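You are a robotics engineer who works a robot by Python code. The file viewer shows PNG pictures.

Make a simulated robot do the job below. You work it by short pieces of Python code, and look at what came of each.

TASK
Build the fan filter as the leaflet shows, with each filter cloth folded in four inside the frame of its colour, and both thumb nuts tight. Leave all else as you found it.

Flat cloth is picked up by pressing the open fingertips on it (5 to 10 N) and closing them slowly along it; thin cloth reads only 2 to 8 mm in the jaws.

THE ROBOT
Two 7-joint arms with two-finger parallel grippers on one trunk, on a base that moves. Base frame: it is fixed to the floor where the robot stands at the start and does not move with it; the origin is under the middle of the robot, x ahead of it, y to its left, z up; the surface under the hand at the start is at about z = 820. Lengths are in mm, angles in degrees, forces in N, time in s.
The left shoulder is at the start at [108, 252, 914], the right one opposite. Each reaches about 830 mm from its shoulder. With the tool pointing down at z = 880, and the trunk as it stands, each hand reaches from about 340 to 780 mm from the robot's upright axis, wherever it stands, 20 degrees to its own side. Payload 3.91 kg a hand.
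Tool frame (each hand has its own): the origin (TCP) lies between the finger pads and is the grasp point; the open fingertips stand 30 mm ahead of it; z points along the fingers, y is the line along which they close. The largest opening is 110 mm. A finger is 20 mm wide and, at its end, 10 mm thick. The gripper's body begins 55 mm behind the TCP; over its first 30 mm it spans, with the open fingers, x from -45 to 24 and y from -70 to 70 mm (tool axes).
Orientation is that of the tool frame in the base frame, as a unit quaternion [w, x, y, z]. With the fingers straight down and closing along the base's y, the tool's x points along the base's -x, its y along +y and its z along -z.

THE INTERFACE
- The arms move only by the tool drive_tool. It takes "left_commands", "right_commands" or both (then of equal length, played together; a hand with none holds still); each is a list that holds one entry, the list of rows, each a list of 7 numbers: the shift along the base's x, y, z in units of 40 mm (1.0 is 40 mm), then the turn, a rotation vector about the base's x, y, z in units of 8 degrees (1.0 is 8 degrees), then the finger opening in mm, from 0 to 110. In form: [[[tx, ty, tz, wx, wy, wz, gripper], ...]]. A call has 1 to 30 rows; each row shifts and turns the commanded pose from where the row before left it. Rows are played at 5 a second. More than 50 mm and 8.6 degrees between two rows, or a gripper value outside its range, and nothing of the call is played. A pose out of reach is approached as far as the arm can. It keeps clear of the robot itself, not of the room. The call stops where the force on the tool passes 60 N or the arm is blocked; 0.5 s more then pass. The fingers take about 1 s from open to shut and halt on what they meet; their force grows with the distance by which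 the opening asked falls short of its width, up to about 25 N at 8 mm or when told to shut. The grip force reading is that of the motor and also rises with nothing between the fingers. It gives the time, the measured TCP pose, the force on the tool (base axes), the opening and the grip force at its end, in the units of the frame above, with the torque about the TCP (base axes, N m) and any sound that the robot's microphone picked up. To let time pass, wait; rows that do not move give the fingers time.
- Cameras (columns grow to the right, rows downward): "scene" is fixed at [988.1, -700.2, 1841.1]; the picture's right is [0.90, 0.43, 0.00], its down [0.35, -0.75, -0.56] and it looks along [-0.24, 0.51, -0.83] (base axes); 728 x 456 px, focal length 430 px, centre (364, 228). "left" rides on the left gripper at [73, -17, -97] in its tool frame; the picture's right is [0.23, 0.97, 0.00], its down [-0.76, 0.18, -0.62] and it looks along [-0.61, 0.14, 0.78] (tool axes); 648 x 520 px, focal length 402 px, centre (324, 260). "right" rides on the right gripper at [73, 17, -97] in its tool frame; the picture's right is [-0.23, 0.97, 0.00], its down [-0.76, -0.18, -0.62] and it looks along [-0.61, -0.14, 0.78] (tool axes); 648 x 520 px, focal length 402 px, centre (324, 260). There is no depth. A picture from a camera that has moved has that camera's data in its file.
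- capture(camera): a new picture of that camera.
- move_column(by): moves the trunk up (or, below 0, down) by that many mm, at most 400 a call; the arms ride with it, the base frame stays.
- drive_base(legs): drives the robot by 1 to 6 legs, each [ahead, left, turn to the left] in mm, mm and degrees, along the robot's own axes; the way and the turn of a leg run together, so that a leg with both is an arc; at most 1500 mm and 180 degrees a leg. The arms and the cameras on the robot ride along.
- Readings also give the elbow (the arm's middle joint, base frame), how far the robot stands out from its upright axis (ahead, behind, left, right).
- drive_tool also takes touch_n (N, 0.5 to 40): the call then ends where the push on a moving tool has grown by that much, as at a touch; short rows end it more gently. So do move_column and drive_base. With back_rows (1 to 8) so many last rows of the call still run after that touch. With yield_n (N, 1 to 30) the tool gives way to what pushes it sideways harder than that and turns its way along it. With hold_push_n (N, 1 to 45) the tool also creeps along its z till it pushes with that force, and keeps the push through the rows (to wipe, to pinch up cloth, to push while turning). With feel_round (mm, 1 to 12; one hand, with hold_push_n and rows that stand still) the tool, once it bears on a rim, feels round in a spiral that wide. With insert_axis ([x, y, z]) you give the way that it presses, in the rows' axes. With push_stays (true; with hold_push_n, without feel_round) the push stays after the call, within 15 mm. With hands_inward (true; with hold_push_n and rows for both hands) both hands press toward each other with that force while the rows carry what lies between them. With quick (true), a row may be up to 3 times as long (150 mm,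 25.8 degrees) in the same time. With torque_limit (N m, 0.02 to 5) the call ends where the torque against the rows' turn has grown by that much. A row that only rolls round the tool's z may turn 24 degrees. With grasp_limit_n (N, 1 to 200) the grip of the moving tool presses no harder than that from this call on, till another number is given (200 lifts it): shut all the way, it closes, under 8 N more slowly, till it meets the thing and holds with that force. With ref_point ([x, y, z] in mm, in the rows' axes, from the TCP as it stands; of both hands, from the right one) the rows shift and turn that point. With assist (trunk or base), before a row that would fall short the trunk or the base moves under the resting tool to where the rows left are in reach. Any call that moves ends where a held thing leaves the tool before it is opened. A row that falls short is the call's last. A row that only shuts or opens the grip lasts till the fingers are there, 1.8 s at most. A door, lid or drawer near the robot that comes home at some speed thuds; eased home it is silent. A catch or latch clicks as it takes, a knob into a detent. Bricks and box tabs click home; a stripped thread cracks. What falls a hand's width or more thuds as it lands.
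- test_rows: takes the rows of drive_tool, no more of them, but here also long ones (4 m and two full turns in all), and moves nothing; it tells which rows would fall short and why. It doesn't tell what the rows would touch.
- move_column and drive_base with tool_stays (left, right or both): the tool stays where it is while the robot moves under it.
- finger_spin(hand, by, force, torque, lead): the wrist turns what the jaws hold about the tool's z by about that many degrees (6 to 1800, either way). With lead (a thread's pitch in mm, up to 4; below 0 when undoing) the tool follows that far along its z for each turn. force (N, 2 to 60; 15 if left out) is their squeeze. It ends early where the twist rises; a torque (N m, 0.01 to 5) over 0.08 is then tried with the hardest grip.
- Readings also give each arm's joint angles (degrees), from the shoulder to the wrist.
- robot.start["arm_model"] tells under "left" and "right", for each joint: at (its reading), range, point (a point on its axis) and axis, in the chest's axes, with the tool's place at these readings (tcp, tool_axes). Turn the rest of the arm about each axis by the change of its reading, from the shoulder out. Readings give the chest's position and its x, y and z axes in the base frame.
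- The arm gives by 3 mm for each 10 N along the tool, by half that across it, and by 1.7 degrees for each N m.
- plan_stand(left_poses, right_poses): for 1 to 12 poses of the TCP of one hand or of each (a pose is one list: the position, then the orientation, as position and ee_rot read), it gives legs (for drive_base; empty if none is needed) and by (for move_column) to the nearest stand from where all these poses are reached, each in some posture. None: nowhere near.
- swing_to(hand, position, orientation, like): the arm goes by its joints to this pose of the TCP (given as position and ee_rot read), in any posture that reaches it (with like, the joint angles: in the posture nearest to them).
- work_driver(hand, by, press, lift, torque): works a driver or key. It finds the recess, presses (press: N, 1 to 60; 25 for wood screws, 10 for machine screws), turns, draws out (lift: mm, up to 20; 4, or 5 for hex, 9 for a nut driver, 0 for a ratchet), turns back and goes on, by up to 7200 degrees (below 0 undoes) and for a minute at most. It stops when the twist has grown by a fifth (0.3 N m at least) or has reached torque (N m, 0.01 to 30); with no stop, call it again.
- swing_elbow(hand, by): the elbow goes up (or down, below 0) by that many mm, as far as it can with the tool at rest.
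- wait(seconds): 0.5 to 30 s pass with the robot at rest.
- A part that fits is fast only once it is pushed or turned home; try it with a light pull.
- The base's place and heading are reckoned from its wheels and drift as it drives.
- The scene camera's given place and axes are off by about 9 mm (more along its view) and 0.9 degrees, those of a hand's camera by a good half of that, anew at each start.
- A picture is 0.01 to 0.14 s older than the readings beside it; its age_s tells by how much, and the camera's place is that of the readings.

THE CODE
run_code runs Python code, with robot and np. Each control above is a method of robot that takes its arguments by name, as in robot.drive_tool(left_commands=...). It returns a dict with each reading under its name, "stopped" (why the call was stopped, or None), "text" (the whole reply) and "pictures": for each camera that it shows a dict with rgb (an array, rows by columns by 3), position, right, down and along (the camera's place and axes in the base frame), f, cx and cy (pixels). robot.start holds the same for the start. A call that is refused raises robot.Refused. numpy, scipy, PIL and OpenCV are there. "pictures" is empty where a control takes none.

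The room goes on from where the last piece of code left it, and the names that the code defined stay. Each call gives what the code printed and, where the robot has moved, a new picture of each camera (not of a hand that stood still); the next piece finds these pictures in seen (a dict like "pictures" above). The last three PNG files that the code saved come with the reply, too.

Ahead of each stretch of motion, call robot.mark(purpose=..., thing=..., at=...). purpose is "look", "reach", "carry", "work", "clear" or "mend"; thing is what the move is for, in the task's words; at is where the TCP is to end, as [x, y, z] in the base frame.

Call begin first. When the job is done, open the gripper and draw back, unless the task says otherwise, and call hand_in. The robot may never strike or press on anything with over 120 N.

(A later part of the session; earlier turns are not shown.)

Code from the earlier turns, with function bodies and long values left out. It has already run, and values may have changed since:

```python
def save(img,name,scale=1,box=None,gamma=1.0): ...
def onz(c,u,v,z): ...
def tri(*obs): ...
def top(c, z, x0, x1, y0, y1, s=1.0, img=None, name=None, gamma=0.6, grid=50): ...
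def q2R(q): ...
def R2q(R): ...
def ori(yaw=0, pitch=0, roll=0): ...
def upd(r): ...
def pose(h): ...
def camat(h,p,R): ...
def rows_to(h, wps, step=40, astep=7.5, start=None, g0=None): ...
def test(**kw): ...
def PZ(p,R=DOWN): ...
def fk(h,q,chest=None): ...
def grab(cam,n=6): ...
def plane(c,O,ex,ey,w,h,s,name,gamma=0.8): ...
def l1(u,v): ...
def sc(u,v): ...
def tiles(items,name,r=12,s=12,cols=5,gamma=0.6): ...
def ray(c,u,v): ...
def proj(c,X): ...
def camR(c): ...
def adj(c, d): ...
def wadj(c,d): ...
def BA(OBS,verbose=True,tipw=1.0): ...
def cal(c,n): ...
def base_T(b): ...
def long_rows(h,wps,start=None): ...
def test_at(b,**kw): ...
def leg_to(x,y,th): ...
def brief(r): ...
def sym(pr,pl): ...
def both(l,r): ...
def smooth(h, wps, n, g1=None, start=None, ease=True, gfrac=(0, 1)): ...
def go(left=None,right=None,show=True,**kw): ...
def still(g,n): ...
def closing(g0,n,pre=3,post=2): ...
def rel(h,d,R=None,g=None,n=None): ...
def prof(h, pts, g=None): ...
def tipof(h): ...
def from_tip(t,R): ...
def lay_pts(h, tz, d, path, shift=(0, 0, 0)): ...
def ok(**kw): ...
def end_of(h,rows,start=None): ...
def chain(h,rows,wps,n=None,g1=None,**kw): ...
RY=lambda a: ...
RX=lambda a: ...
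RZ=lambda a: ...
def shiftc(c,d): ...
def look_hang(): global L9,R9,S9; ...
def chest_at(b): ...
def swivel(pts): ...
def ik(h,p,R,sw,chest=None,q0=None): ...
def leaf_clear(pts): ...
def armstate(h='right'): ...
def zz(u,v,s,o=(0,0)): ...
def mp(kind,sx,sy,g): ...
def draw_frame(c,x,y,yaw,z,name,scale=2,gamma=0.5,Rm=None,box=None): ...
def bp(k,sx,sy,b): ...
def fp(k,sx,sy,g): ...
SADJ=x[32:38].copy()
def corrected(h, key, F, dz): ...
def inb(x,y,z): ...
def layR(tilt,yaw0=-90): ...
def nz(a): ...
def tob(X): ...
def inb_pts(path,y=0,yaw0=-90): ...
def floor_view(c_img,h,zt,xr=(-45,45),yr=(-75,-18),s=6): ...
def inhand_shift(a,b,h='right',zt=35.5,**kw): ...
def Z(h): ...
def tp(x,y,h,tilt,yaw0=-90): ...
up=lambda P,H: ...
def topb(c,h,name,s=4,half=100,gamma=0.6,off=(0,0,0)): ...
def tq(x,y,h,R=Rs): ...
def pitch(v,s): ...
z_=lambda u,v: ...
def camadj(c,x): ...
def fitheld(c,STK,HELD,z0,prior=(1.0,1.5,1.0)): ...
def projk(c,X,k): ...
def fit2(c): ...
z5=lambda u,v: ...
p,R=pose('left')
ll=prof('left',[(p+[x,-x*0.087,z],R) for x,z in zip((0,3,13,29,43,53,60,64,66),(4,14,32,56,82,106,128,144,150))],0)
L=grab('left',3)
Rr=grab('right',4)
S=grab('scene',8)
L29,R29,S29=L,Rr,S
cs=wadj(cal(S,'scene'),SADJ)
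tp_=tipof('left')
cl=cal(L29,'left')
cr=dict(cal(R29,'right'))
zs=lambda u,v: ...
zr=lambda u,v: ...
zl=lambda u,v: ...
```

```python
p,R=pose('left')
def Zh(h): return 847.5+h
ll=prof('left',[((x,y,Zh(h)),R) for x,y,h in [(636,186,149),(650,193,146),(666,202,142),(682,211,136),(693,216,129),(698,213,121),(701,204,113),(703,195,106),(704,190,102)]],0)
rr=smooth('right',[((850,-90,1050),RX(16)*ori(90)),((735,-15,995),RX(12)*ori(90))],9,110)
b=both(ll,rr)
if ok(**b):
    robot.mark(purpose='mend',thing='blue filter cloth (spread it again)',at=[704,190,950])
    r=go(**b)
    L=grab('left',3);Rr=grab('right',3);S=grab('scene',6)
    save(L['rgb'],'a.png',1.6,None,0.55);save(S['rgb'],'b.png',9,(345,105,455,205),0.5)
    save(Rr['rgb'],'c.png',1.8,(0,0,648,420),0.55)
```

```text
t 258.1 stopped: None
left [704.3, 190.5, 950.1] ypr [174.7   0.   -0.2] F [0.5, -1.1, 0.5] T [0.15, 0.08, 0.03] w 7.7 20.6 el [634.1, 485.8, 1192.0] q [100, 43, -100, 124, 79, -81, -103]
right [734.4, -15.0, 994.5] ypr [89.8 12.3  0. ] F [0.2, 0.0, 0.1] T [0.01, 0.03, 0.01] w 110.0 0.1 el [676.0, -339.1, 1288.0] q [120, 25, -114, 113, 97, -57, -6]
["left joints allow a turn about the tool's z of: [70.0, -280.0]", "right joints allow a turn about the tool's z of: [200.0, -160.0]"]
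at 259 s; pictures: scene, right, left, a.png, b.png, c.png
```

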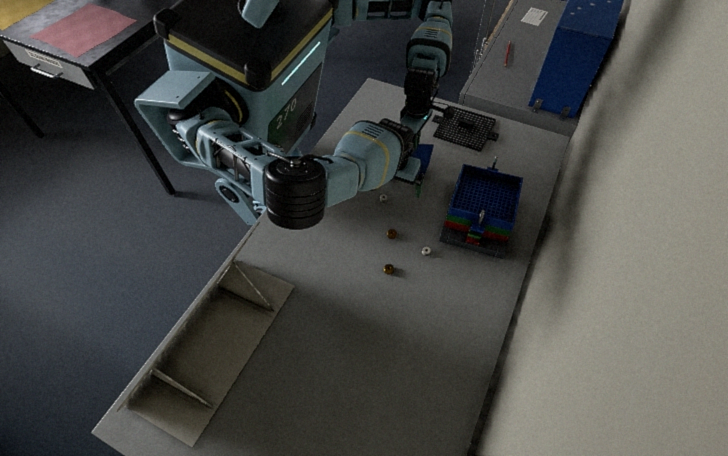

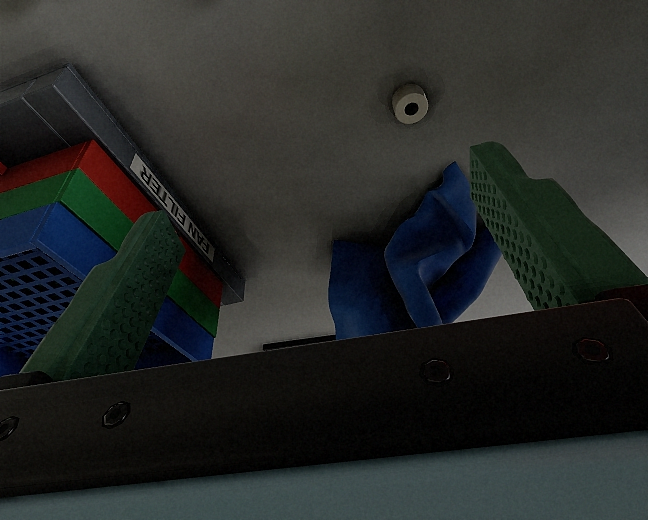

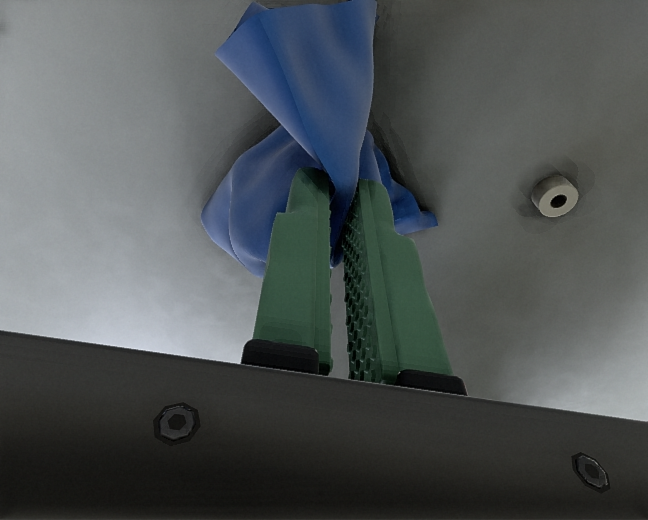

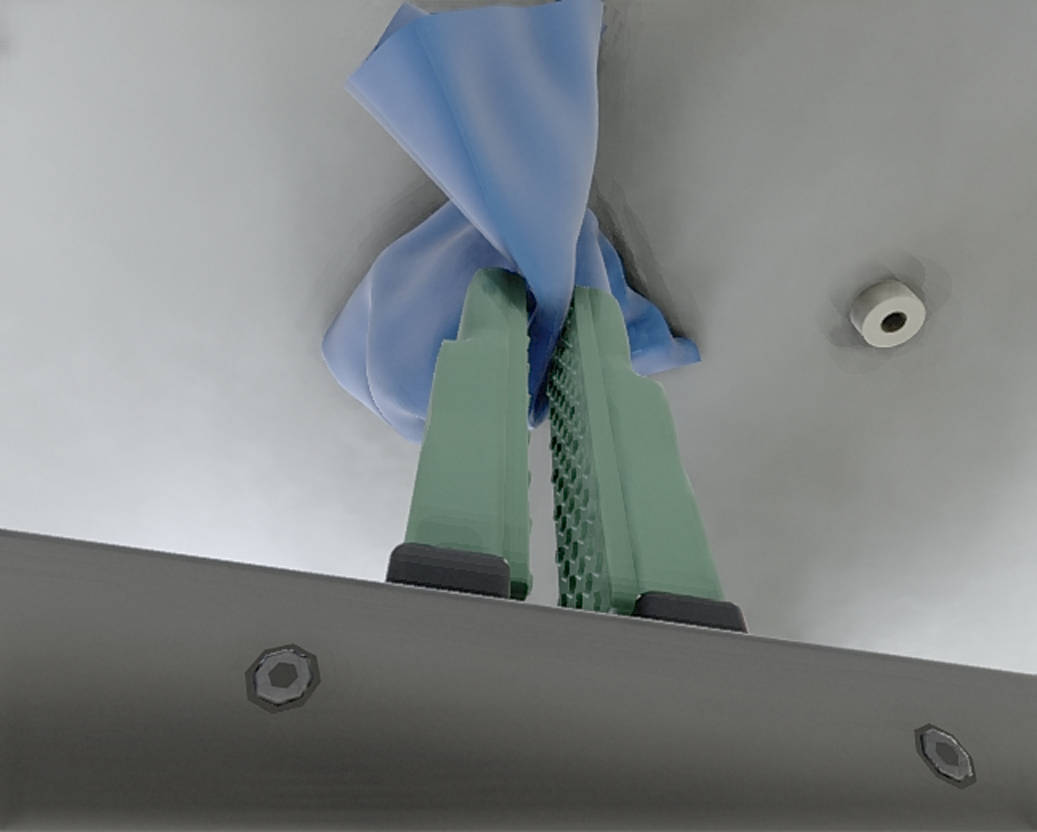

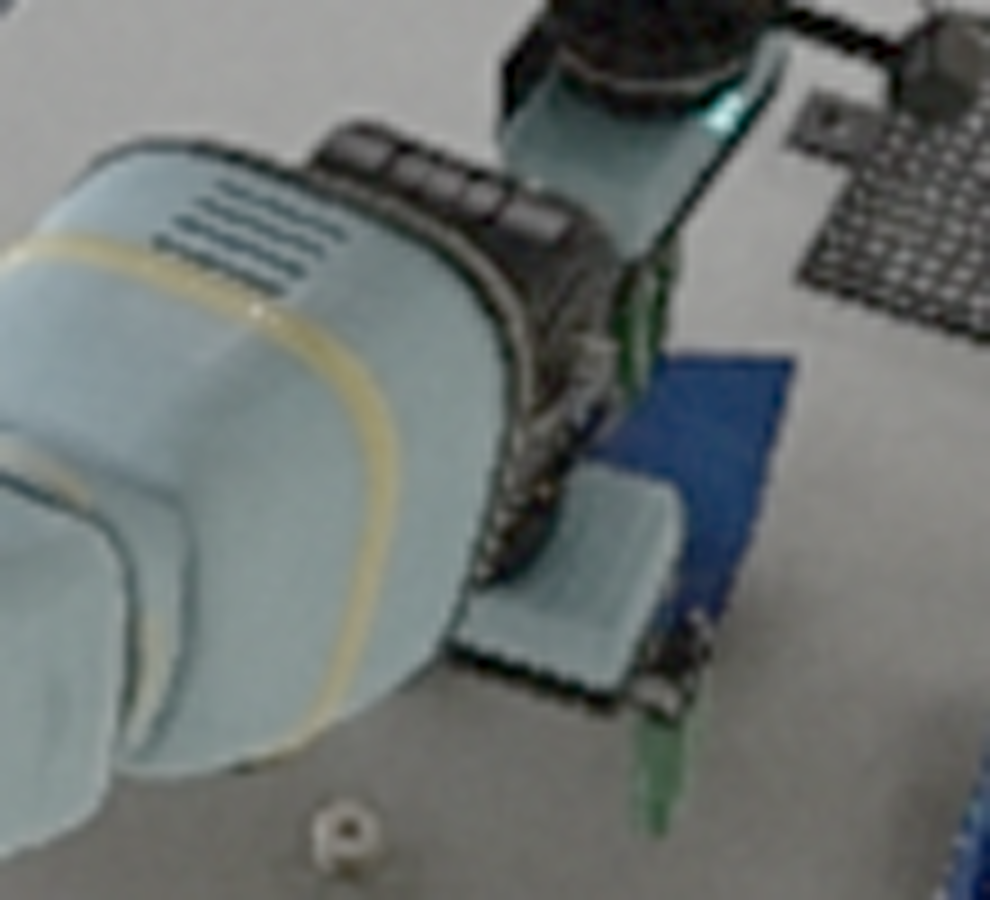

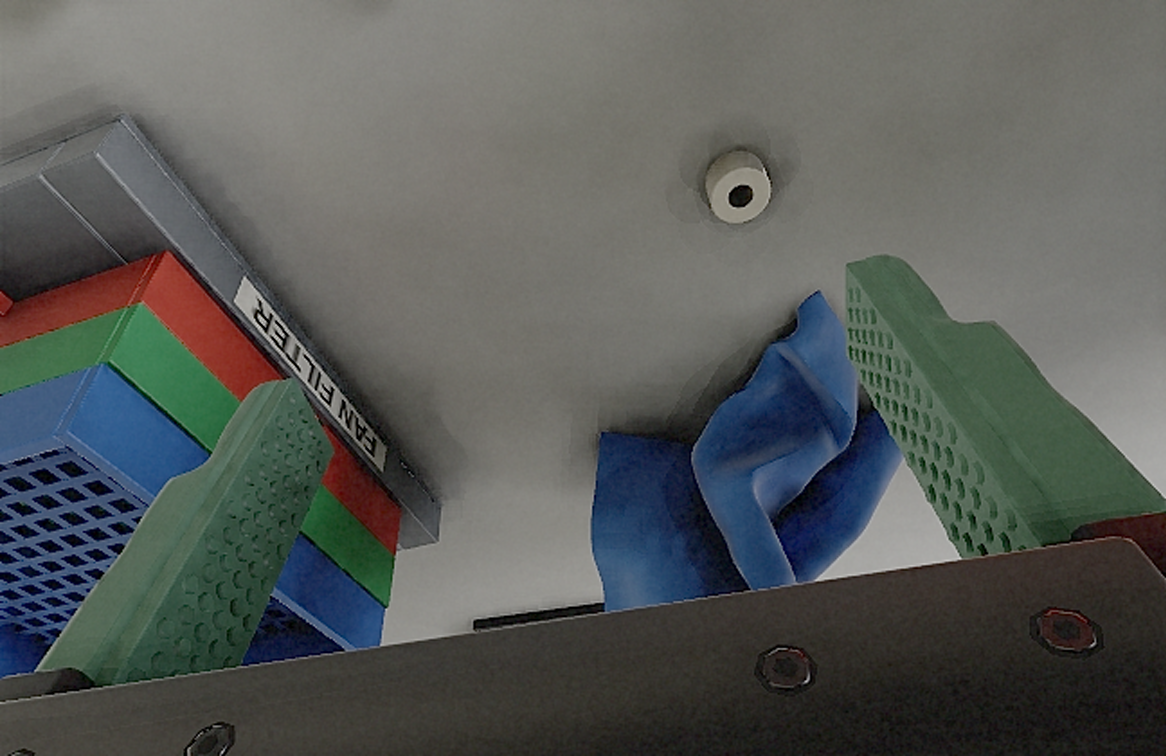

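```python
L30,R30,S30=L,Rr,S
def cams(L=None,Rr=None,S=None):
    o=[]
    if L is not None:o.append(cal(L,'left'))
    if Rr is not None:
        c=dict(cal(Rr,'right'));c['position']=np.array(c['position'])-[4,0,5];o.append(c)
    if S is not None:o.append(wadj(cal(S,'scene'),SADJ))
    return o
cl,cr,cs=cams(L,Rr,S)
print('ridge end',tri((cs,*zz(795,358,9,(345,105))),(cl,217,53)))
print('A1',[onz(cr,*zz(601,433,1.8),z).round() for z in(819,825,835)])
print('A2?',[onz(cl,252,3,z).round() for z in(819,830,850)])
print('tail corner',tri((cr,*zz(820,291,1.8)),(cl,*zz(700,361,1.6))))
print('lobeL',[onz(cl,*zz(323,345,1.6),z).round() for z in(819,830,850)])
save(L['rgb'],'a.png',5,(195,0,400,130),0.5)
save(Rr['rgb'],'b.png',5,(310,150,520,345),0.42)
```

```text
ridge end (array([747.89615596, 228.60648311, 911.25177152]), [array([-1.3, -0.7]), array([  0.5, -17.7])])
A1 [array([751., 164., 819.]), array([750., 158., 825.]), array([748., 147., 835.])]
A2? [array([743., 233., 819.]), array([745., 231., 830.]), array([748., 228., 850.])]
tail corner (array([637.21504784, 107.75893915, 814.09671496]), [array([4.8, 1.5]), array([ 2.5, -5.4])])
lobeL [array([622., 262., 819.]), array([630., 259., 830.]), array([644., 254., 850.])]
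at 259 s; pictures: a.png, b.png
```

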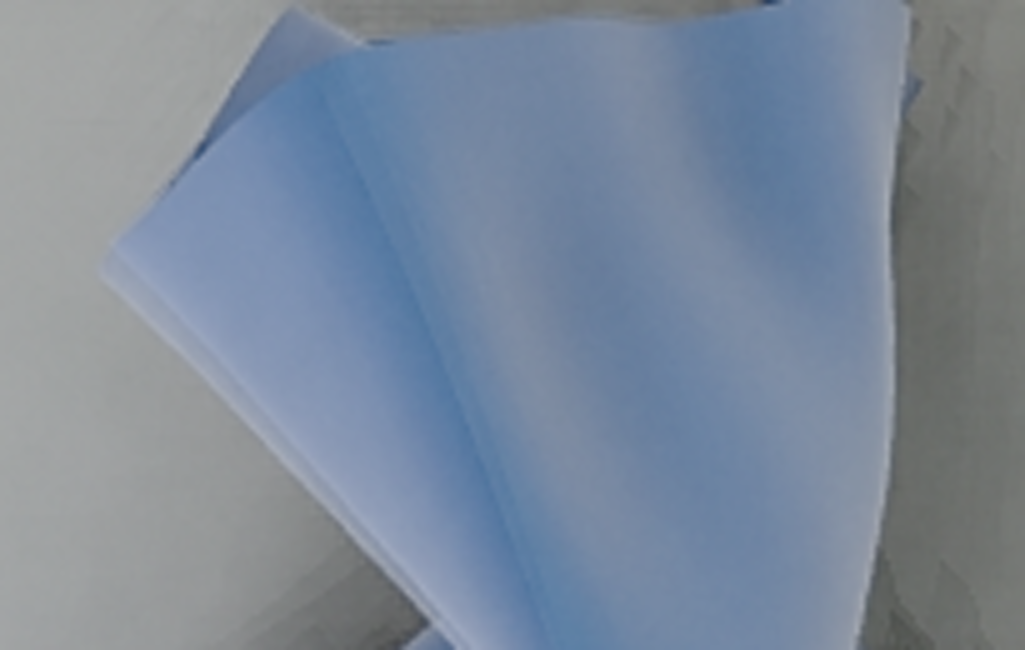

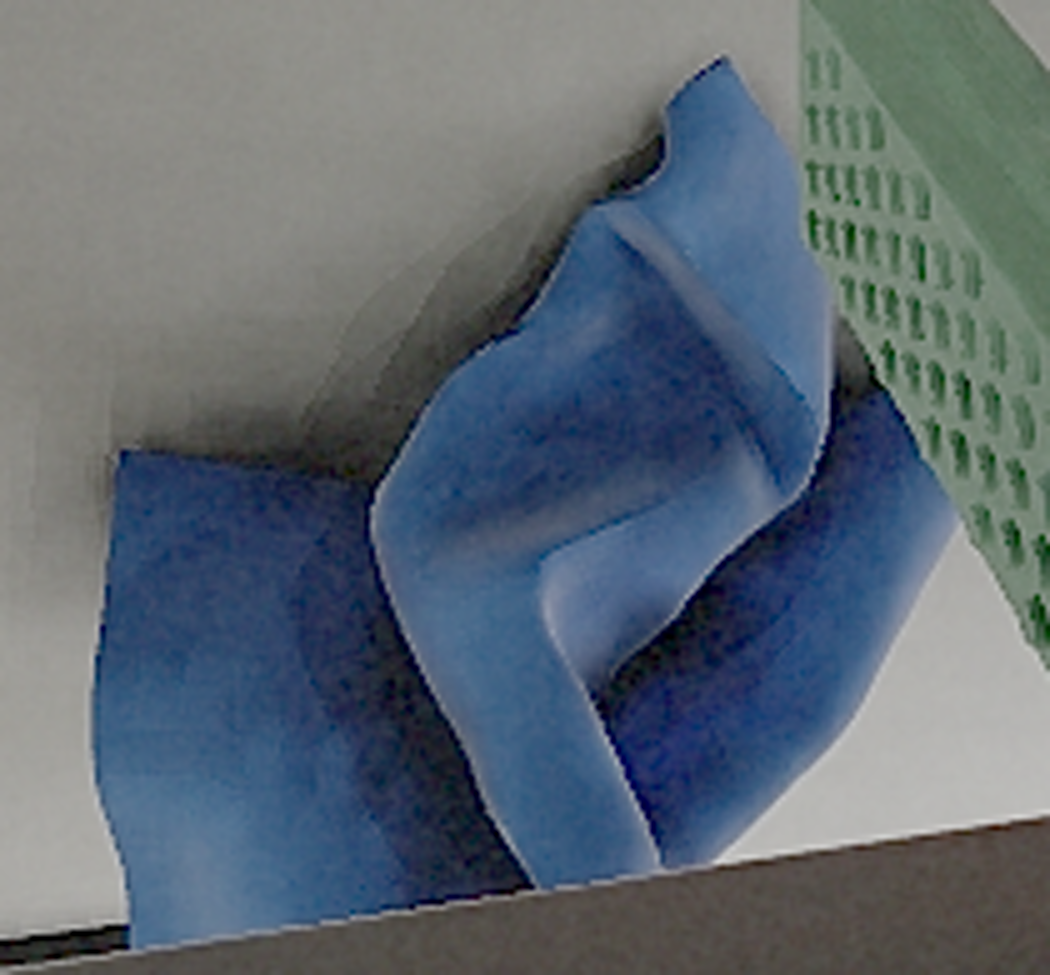

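```python
p,R=pose('left')
ll=prof('left',[((x,y,Zh(h)),R) for x,y,h in [(705,182,103),(707,168,103),(709,153,102),(711,143,98),(713,140,88),(716,143,76),(719,148,65),(721,151,58)]],0)
if ok(left=ll):
    r=go(left=ll)
    L=grab('left',3);Rr=grab('right',3);S=grab('scene',6)
    save(L['rgb'],'a.png',1.6,None,0.55);save(S['rgb'],'b.png',9,(365,115,475,215),0.5)
    save(Rr['rgb'],'c.png',3.3,(230,100,540,350),0.45)
```

```text
t 260.7 stopped: None
left [720.4, 151.1, 905.2] ypr [174.7   0.   -0.1] F [0.7, -0.9, 0.5] T [0.13, 0.09, 0.02] w 7.7 20.8 el [657.1, 445.1, 1163.9] q [95, 34, -101, 115, 75, -79, -102]
right [734.4, -14.8, 994.8] ypr [89.9 11.9 -0.2] F [-0.1, -0.2, 0.1] T [0.02, -0.02, -0.01] w 110.0 0.0 el [675.9, -337.1, 1289.0] q [120, 25, -114, 113, 97, -57, -6]
["left joints allow a turn about the tool's z of: [70.0, -290.0]"]
at 261 s; pictures: scene, left, a.png, b.png, c.png
```

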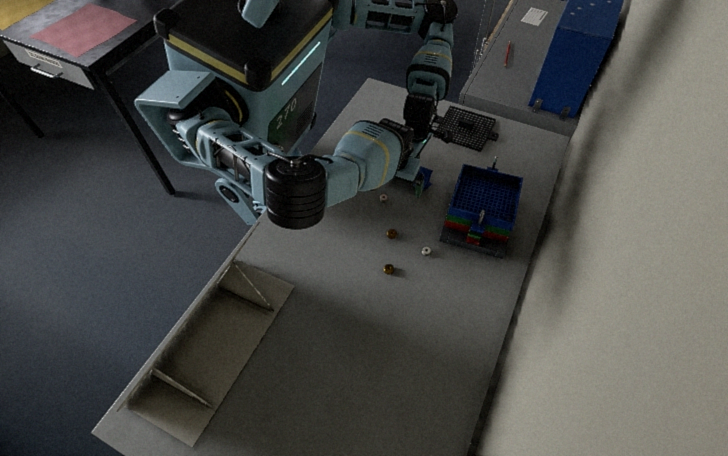

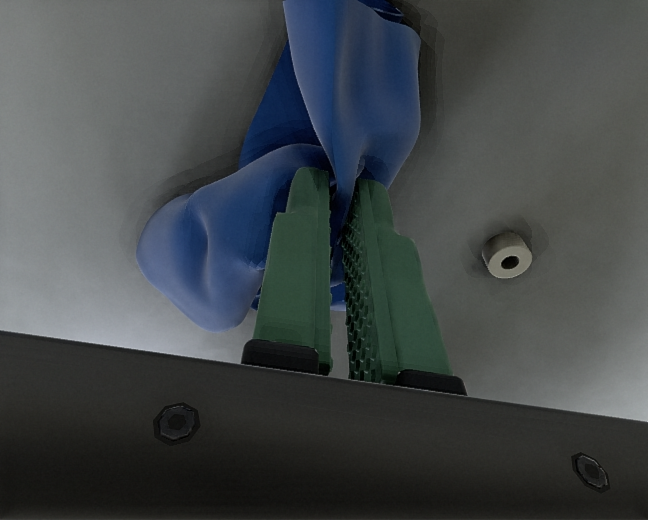

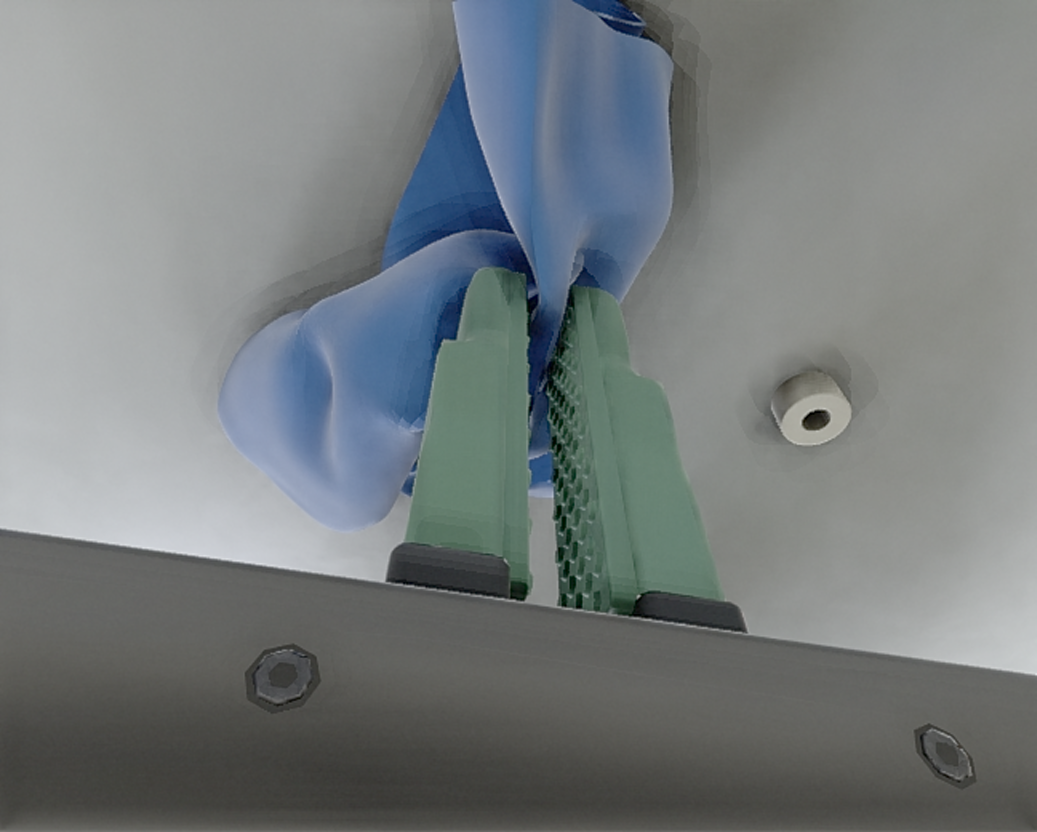

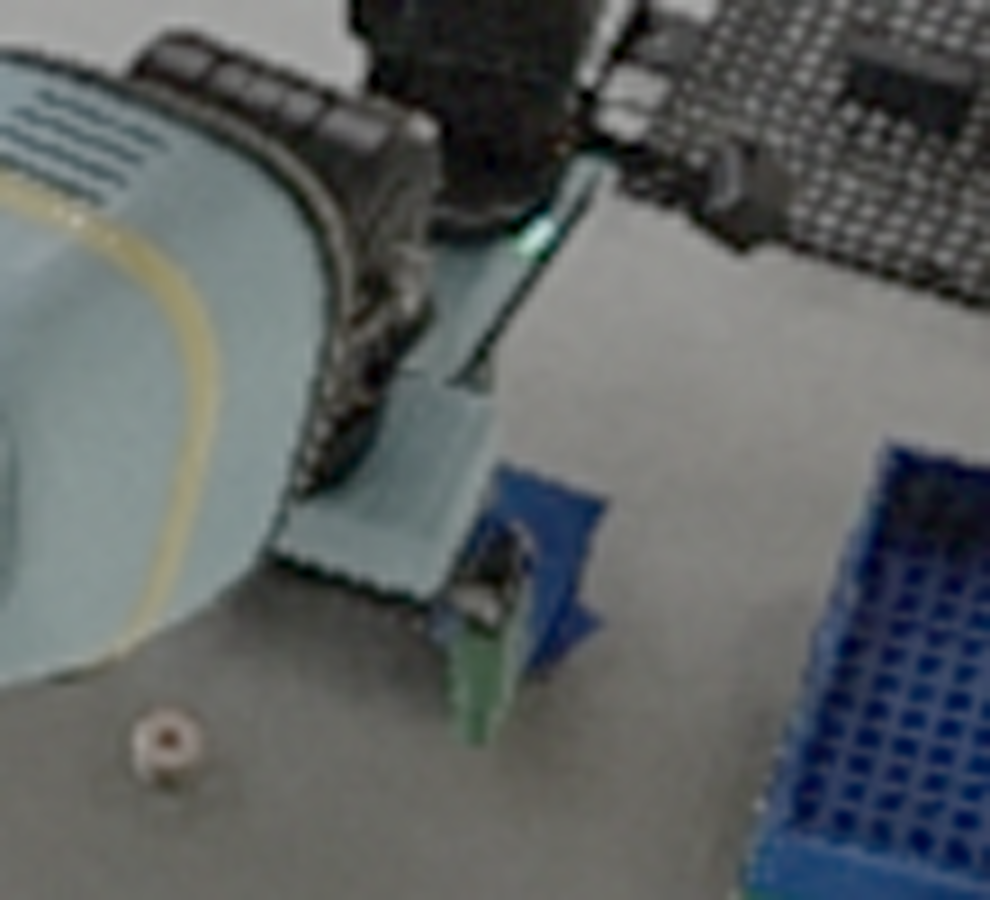

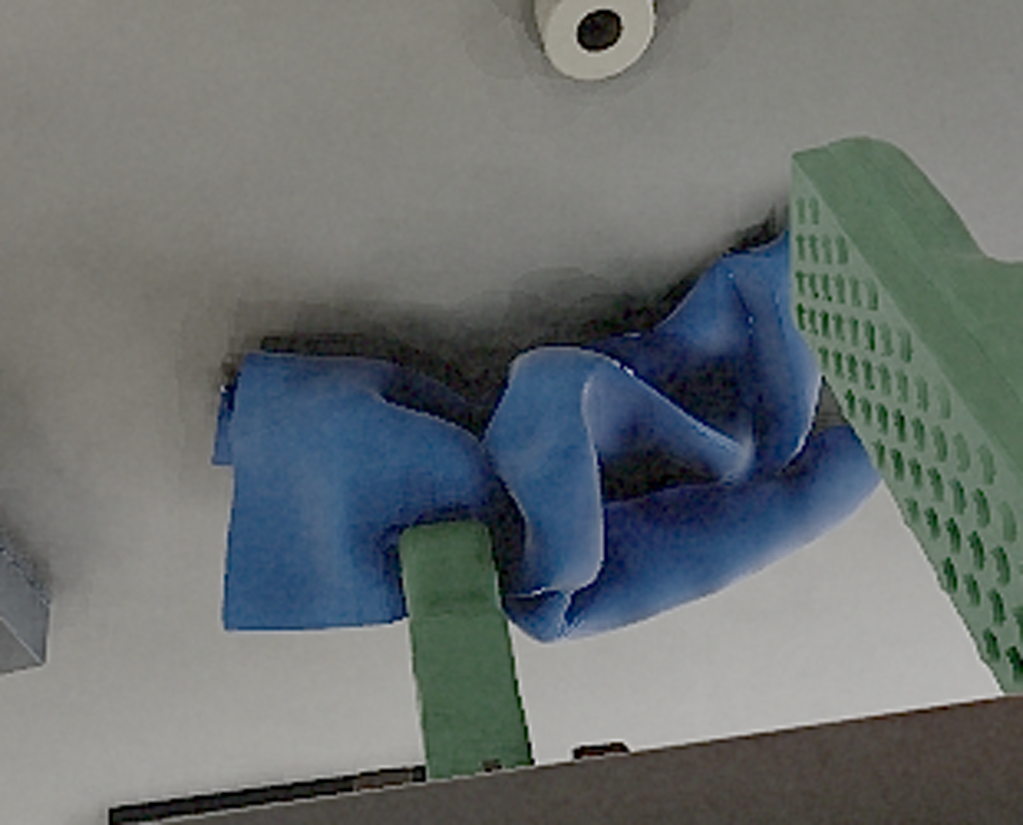

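```python
p,R=pose('left')
ll=prof('left',[((x,y,Zh(h)),R) for x,y,h in [(721,154,68),(721,162,86),(720,176,101),(720,194,106),(721,212,100),(722,229,88),(723,244,72),(724,255,56),(724,262,42),(724,265,34)]],0)
if ok(left=ll):
    r=go(left=ll)
    L=grab('left',3);Rr=grab('right',3);S=grab('scene',6)
    save(L['rgb'],'a.png',1.6,None,0.55);save(S['rgb'],'b.png',9,(365,115,475,215),0.5)
    save(Rr['rgb'],'c.png',3.3,(230,100,540,350),0.45)
```

```text
t 263.2 stopped: None
left [724.0, 264.7, 881.3] ypr [174.7   0.   -0.1] F [0.4, -1.1, 0.2] T [0.13, 0.06, 0.01] w 7.7 20.6 el [594.0, 526.1, 1171.1] q [94, 52, -104, 117, 72, -73, -116]
right [734.4, -14.8, 994.8] ypr [89.9 11.9 -0.2] F [-0.6, -0.1, -0.2] T [0.02, -0.09, -0.01] w 110.0 0.1 el [675.9, -337.1, 1289.0] q [120, 25, -114, 113, 97, -57, -6]
["left joints allow a turn about the tool's z of: [60.0, -290.0]"]
at 263 s; pictures: scene, left, a.png, b.png, c.png
```

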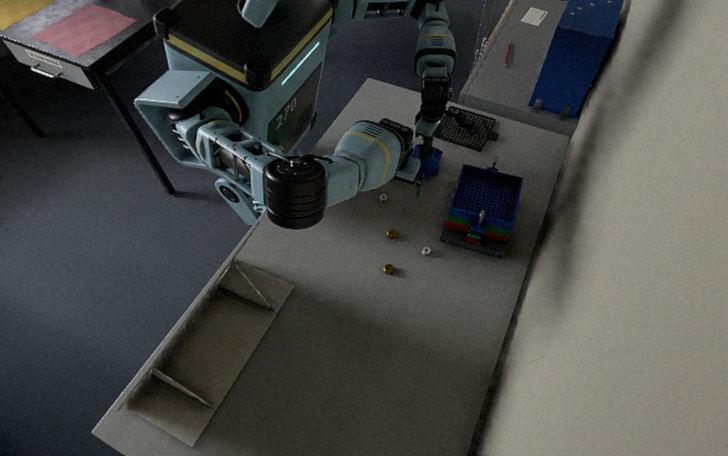

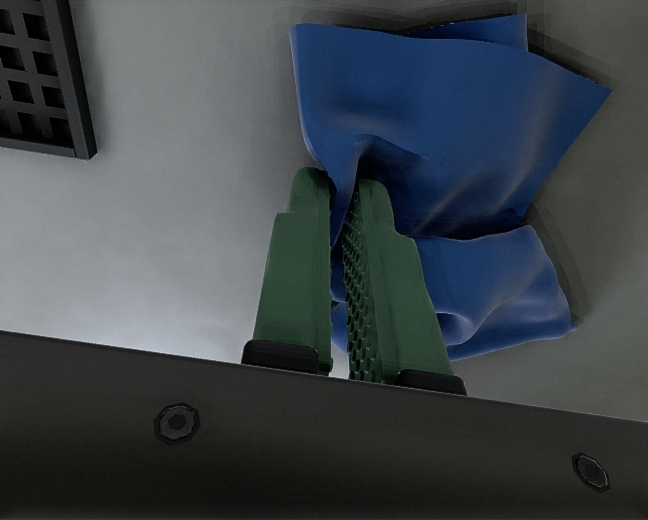

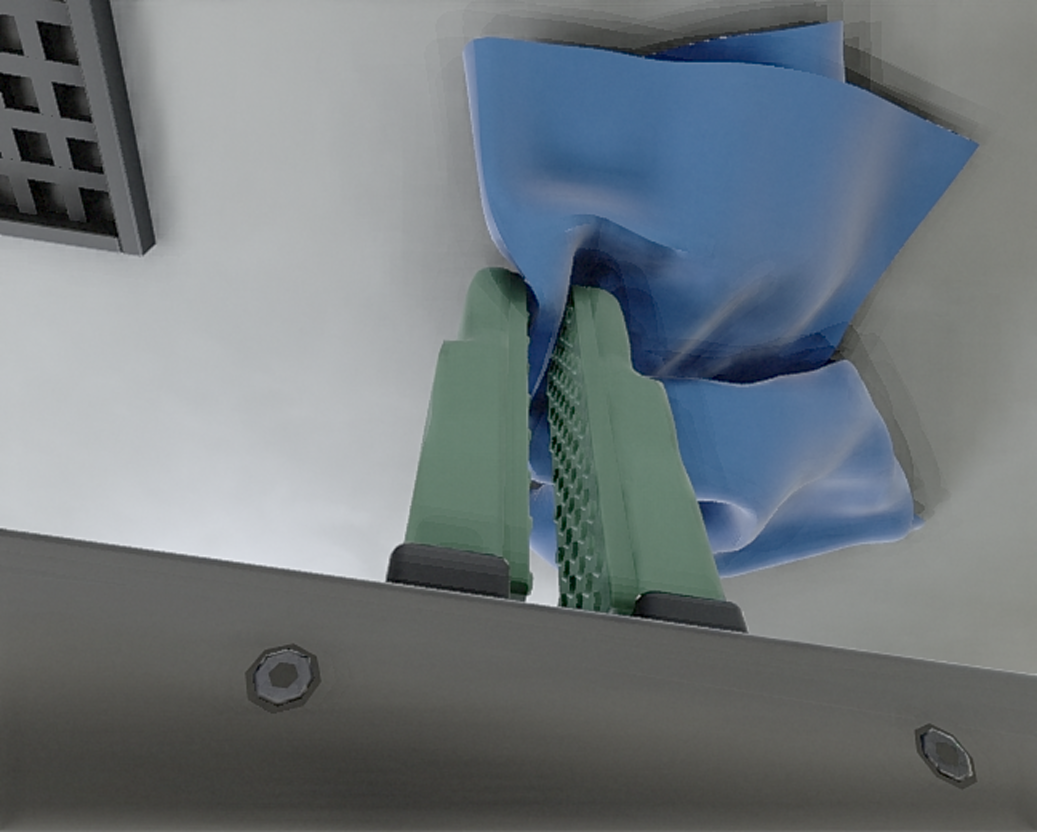

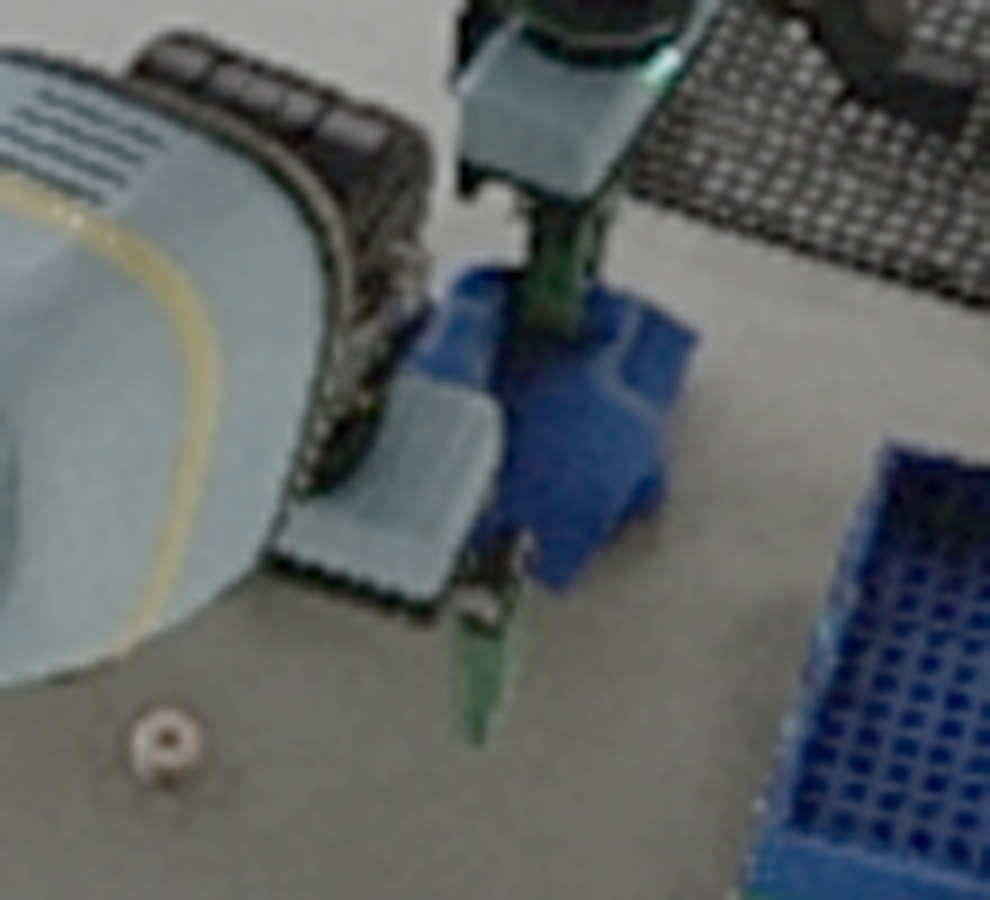

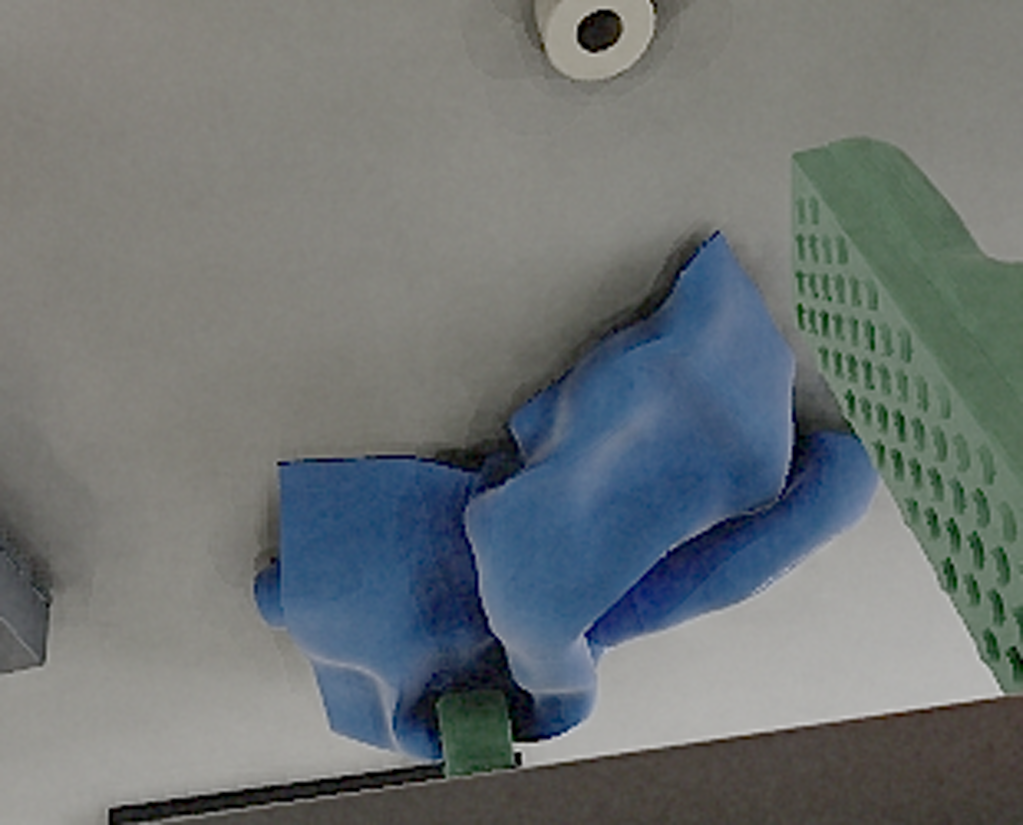

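```python
L31,R31,S31=L,Rr,S
cl,cr,cs=cams(L,Rr,S)
top(cl,821,600,800,90,300,4,None,'a.png',0.55,20);top(cr,821,600,800,90,300,4,None,'b.png',0.45,20)
print('A1',tri((cl,*zz(978,146,1.6)),(cr,*zz(278,464,3.3,(230,100)))),onz(cl,*zz(978,146,1.6),821))
print('A2',onz(cl,*zz(842,22,1.6),820))
print('B1',tri((cl,*zz(922,523,1.6)),(cr,*zz(718,232,3.3,(230,100)))),onz(cr,*zz(718,232,3.3,(230,100)),820))
```

```text
A1 (array([766.29477025, 165.87240641, 813.79139577]), [array([  8.4, -10.4]), array([4.1, 0. ])]) [764.04893315 171.84726759 821.        ]
A2 [781.96396856 211.04783666 820.        ]
B1 (array([644.92950496, 113.07510692, 815.32828747]), [array([ 2.6, -4.3]), array([3.2, 1.3])]) [648.60329537 107.09977816 820.        ]
at 263 s; pictures: a.png, b.png
```

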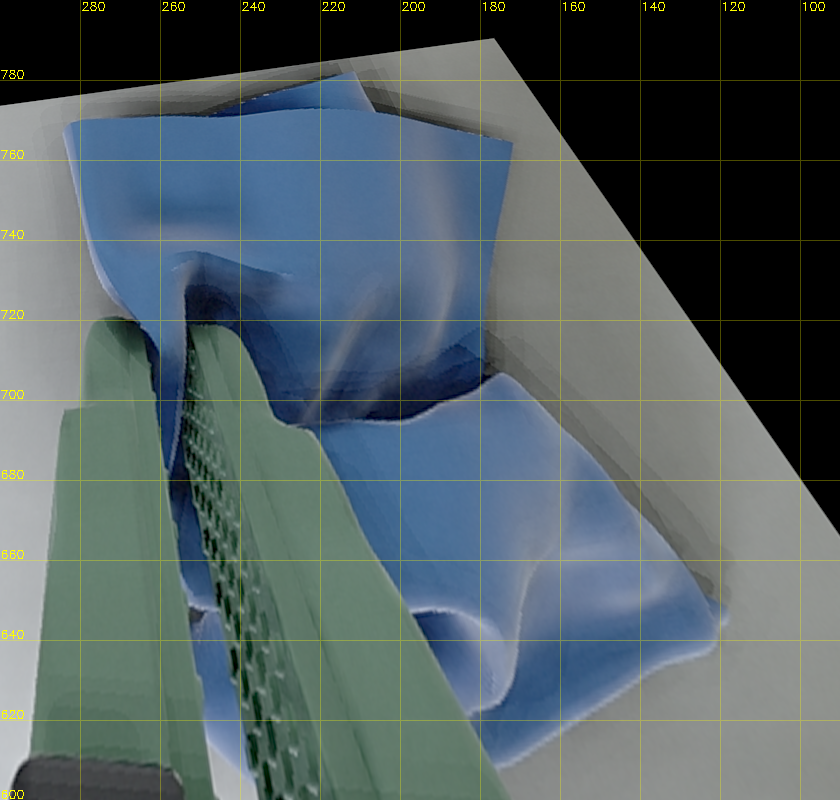

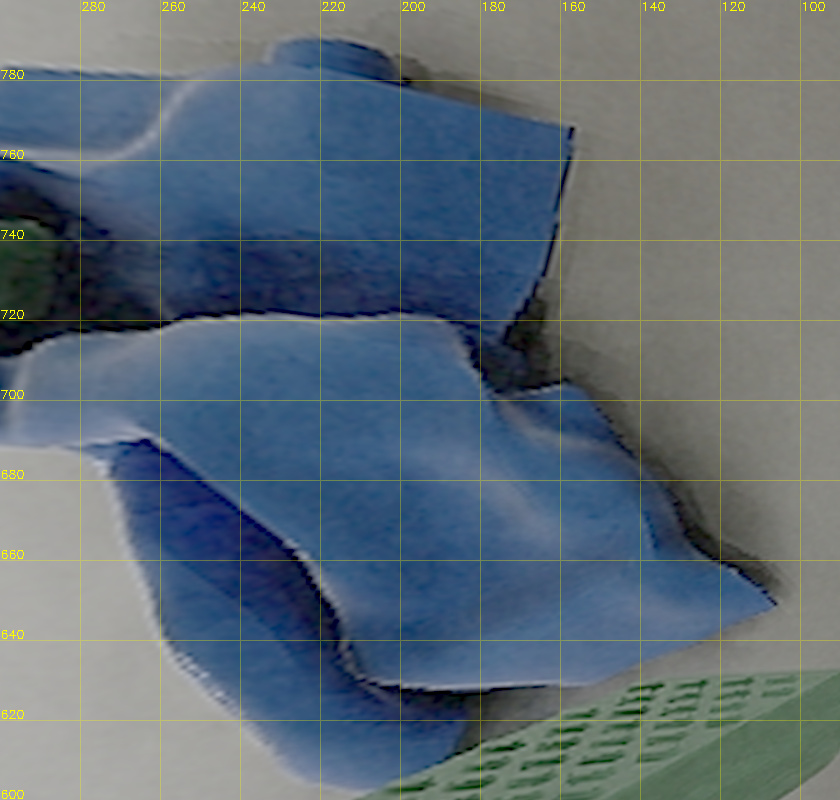

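```python
p,R=pose('left');RA=ori(172)
ll=prof('left',[(p,R,16),(p+[0,0,2],R,28),(p+[0,-2,18],R,32)])
ll=chain('left',ll,[((730,250,Zh(75)),R),((750,170,Zh(65)),RA),((751,163,Zh(25)),RA),((751,163,Zh(6)),RA)],7,32)
if ok(left=ll):
    r=go(left=ll,show=False)
    L=grab('left',2);save(L['rgb'],'a.png',1.6,None,0.55)
    top(cal(L,'left'),821,640,800,110,290,4,None,'b.png',0.55,20)
    Rr=grab('right',3);save(Rr['rgb'],'c.png',3.3,(230,100,540,350),0.45)
    brief(r)
```

```text
t 266.1 stopped: None
left [751.0, 163.0, 853.2] ypr [172.2   0.2  -0.2] F [0.8, -0.9, 0.6] T [0.12, 0.1, 0.01] w 32.2 0.1 el [655.0, 438.0, 1142.0] q [91, 33, -104, 105, 72, -73, -112]
right [734.4, -14.8, 994.8] ypr [89.9 11.9 -0.2] F [-0.4, -0.2, -0.3] T [0.04, -0.05, -0.01] w 110.0 0.1 el [675.9, -337.1, 1289.0] q [120, 25, -114, 113, 97, -57, -6]
["left joints allow a turn about the tool's z of: [60.0, -310.0]"]
at 266 s; pictures: scene, left, a.png, b.png, c.png
```

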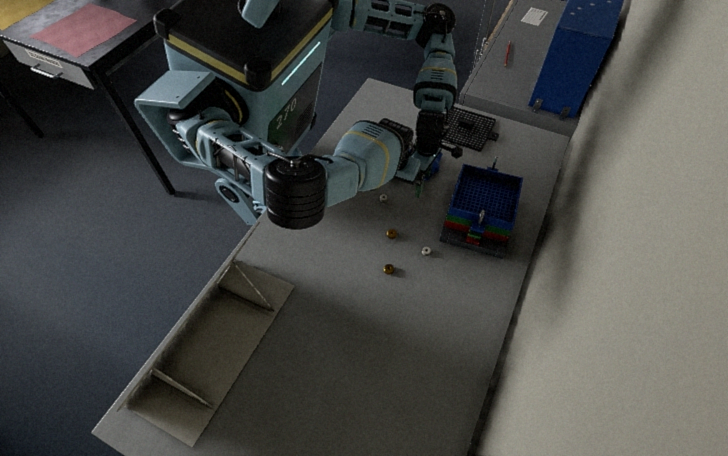

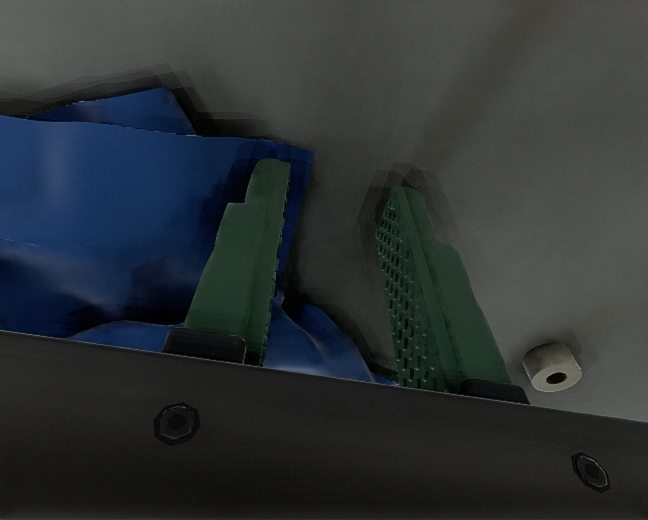

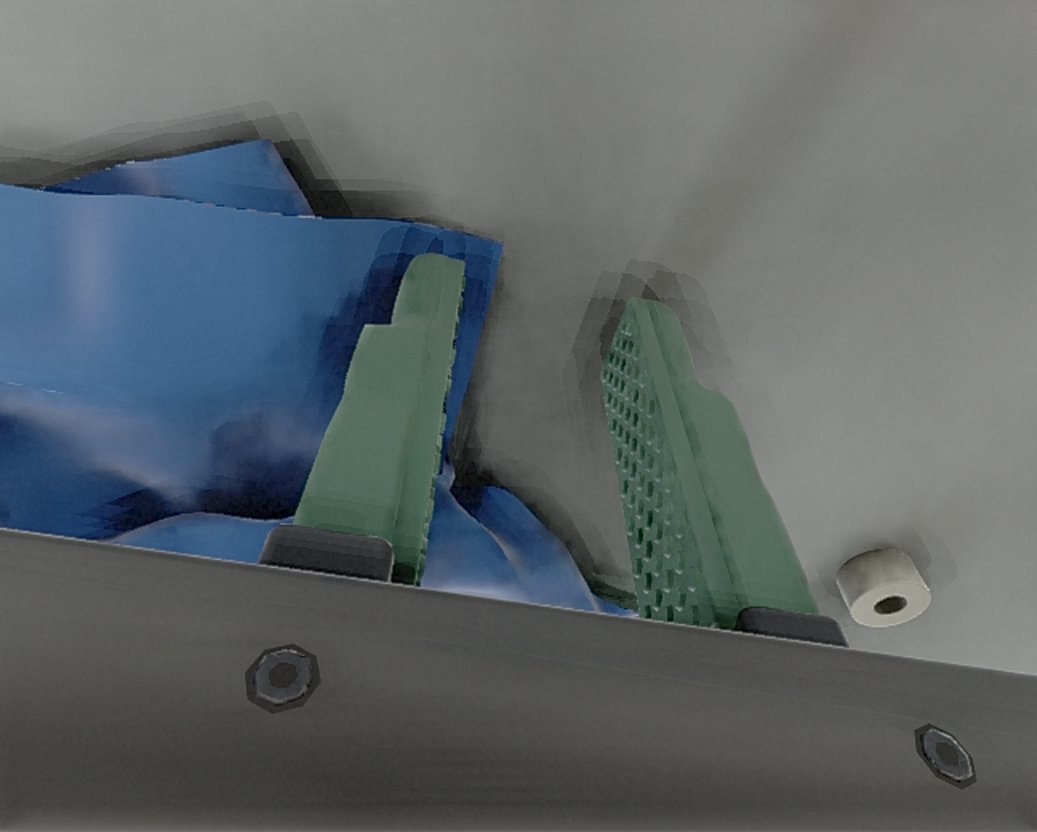

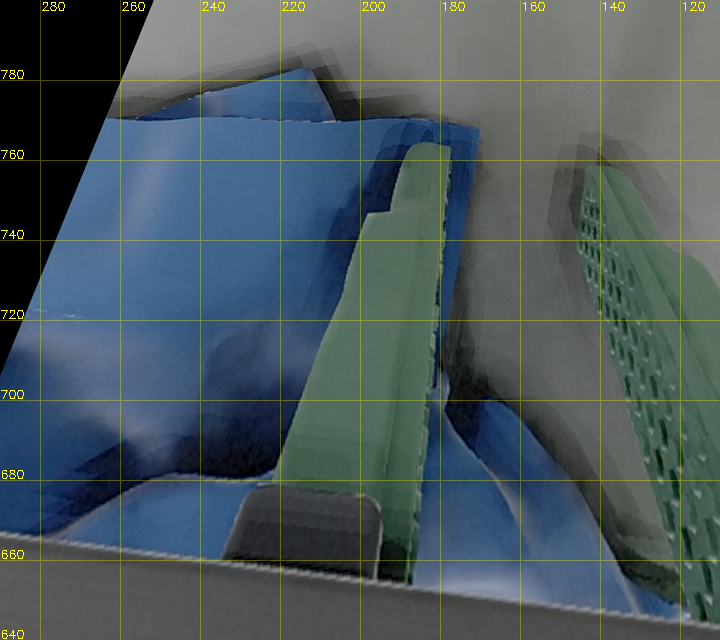

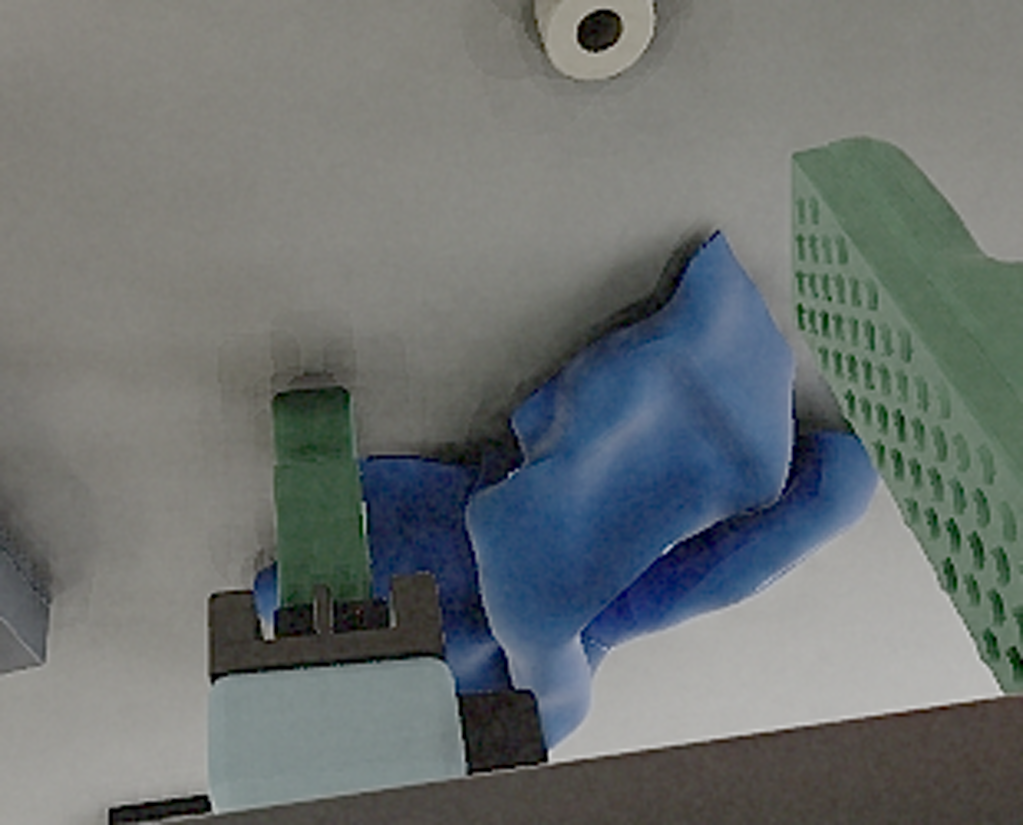

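```python
ll=still(32,3)+[[-0.02,-0.2,0,0,0,0,32.] for i in range(4)]
r=go(left=ll,hold_push_n=4,show=False);print(r['left_position'],r['left_ft_force'])
p,R=pose('left')
ll=prof('left',[(p+[0,0,5],R),(p+[0,8,11],R),(p+[0,22,12],R),(p+[0,33,10],R)],32)
r=go(left=ll)
L=grab('left',2);save(L['rgb'],'a.png',1.6,None,0.55)
top(cal(L,'left'),821,640,800,100,280,4,None,'b.png',0.55,20)
Rr=grab('right',3);save(Rr['rgb'],'c.png',3.3,(230,100,540,350),0.45)
```

```text
[748.1, 130.8, 847.8] [0.7, -0.4, 2.8]
t 269.2 stopped: None
left [747.3, 164.2, 856.4] ypr [172.2   0.2  -0.1] F [1.5, -1.1, 0.8] T [0.15, 0.19, 0.0] w 32.2 0.0 el [652.9, 441.1, 1141.0] q [91, 34, -103, 106, 72, -74, -111]
right [734.3, -14.7, 994.8] ypr [89.9 11.9 -0.2] F [-0.5, -0.1, 0.0] T [0.02, -0.06, -0.01] w 110.0 0.2 el [675.9, -337.1, 1289.0] q [120, 25, -114, 113, 97, -57, -6]
["left joints allow a turn about the tool's z of: [60.0, -310.0]"]
at 269 s; pictures: scene, left, a.png, b.png, c.png
```

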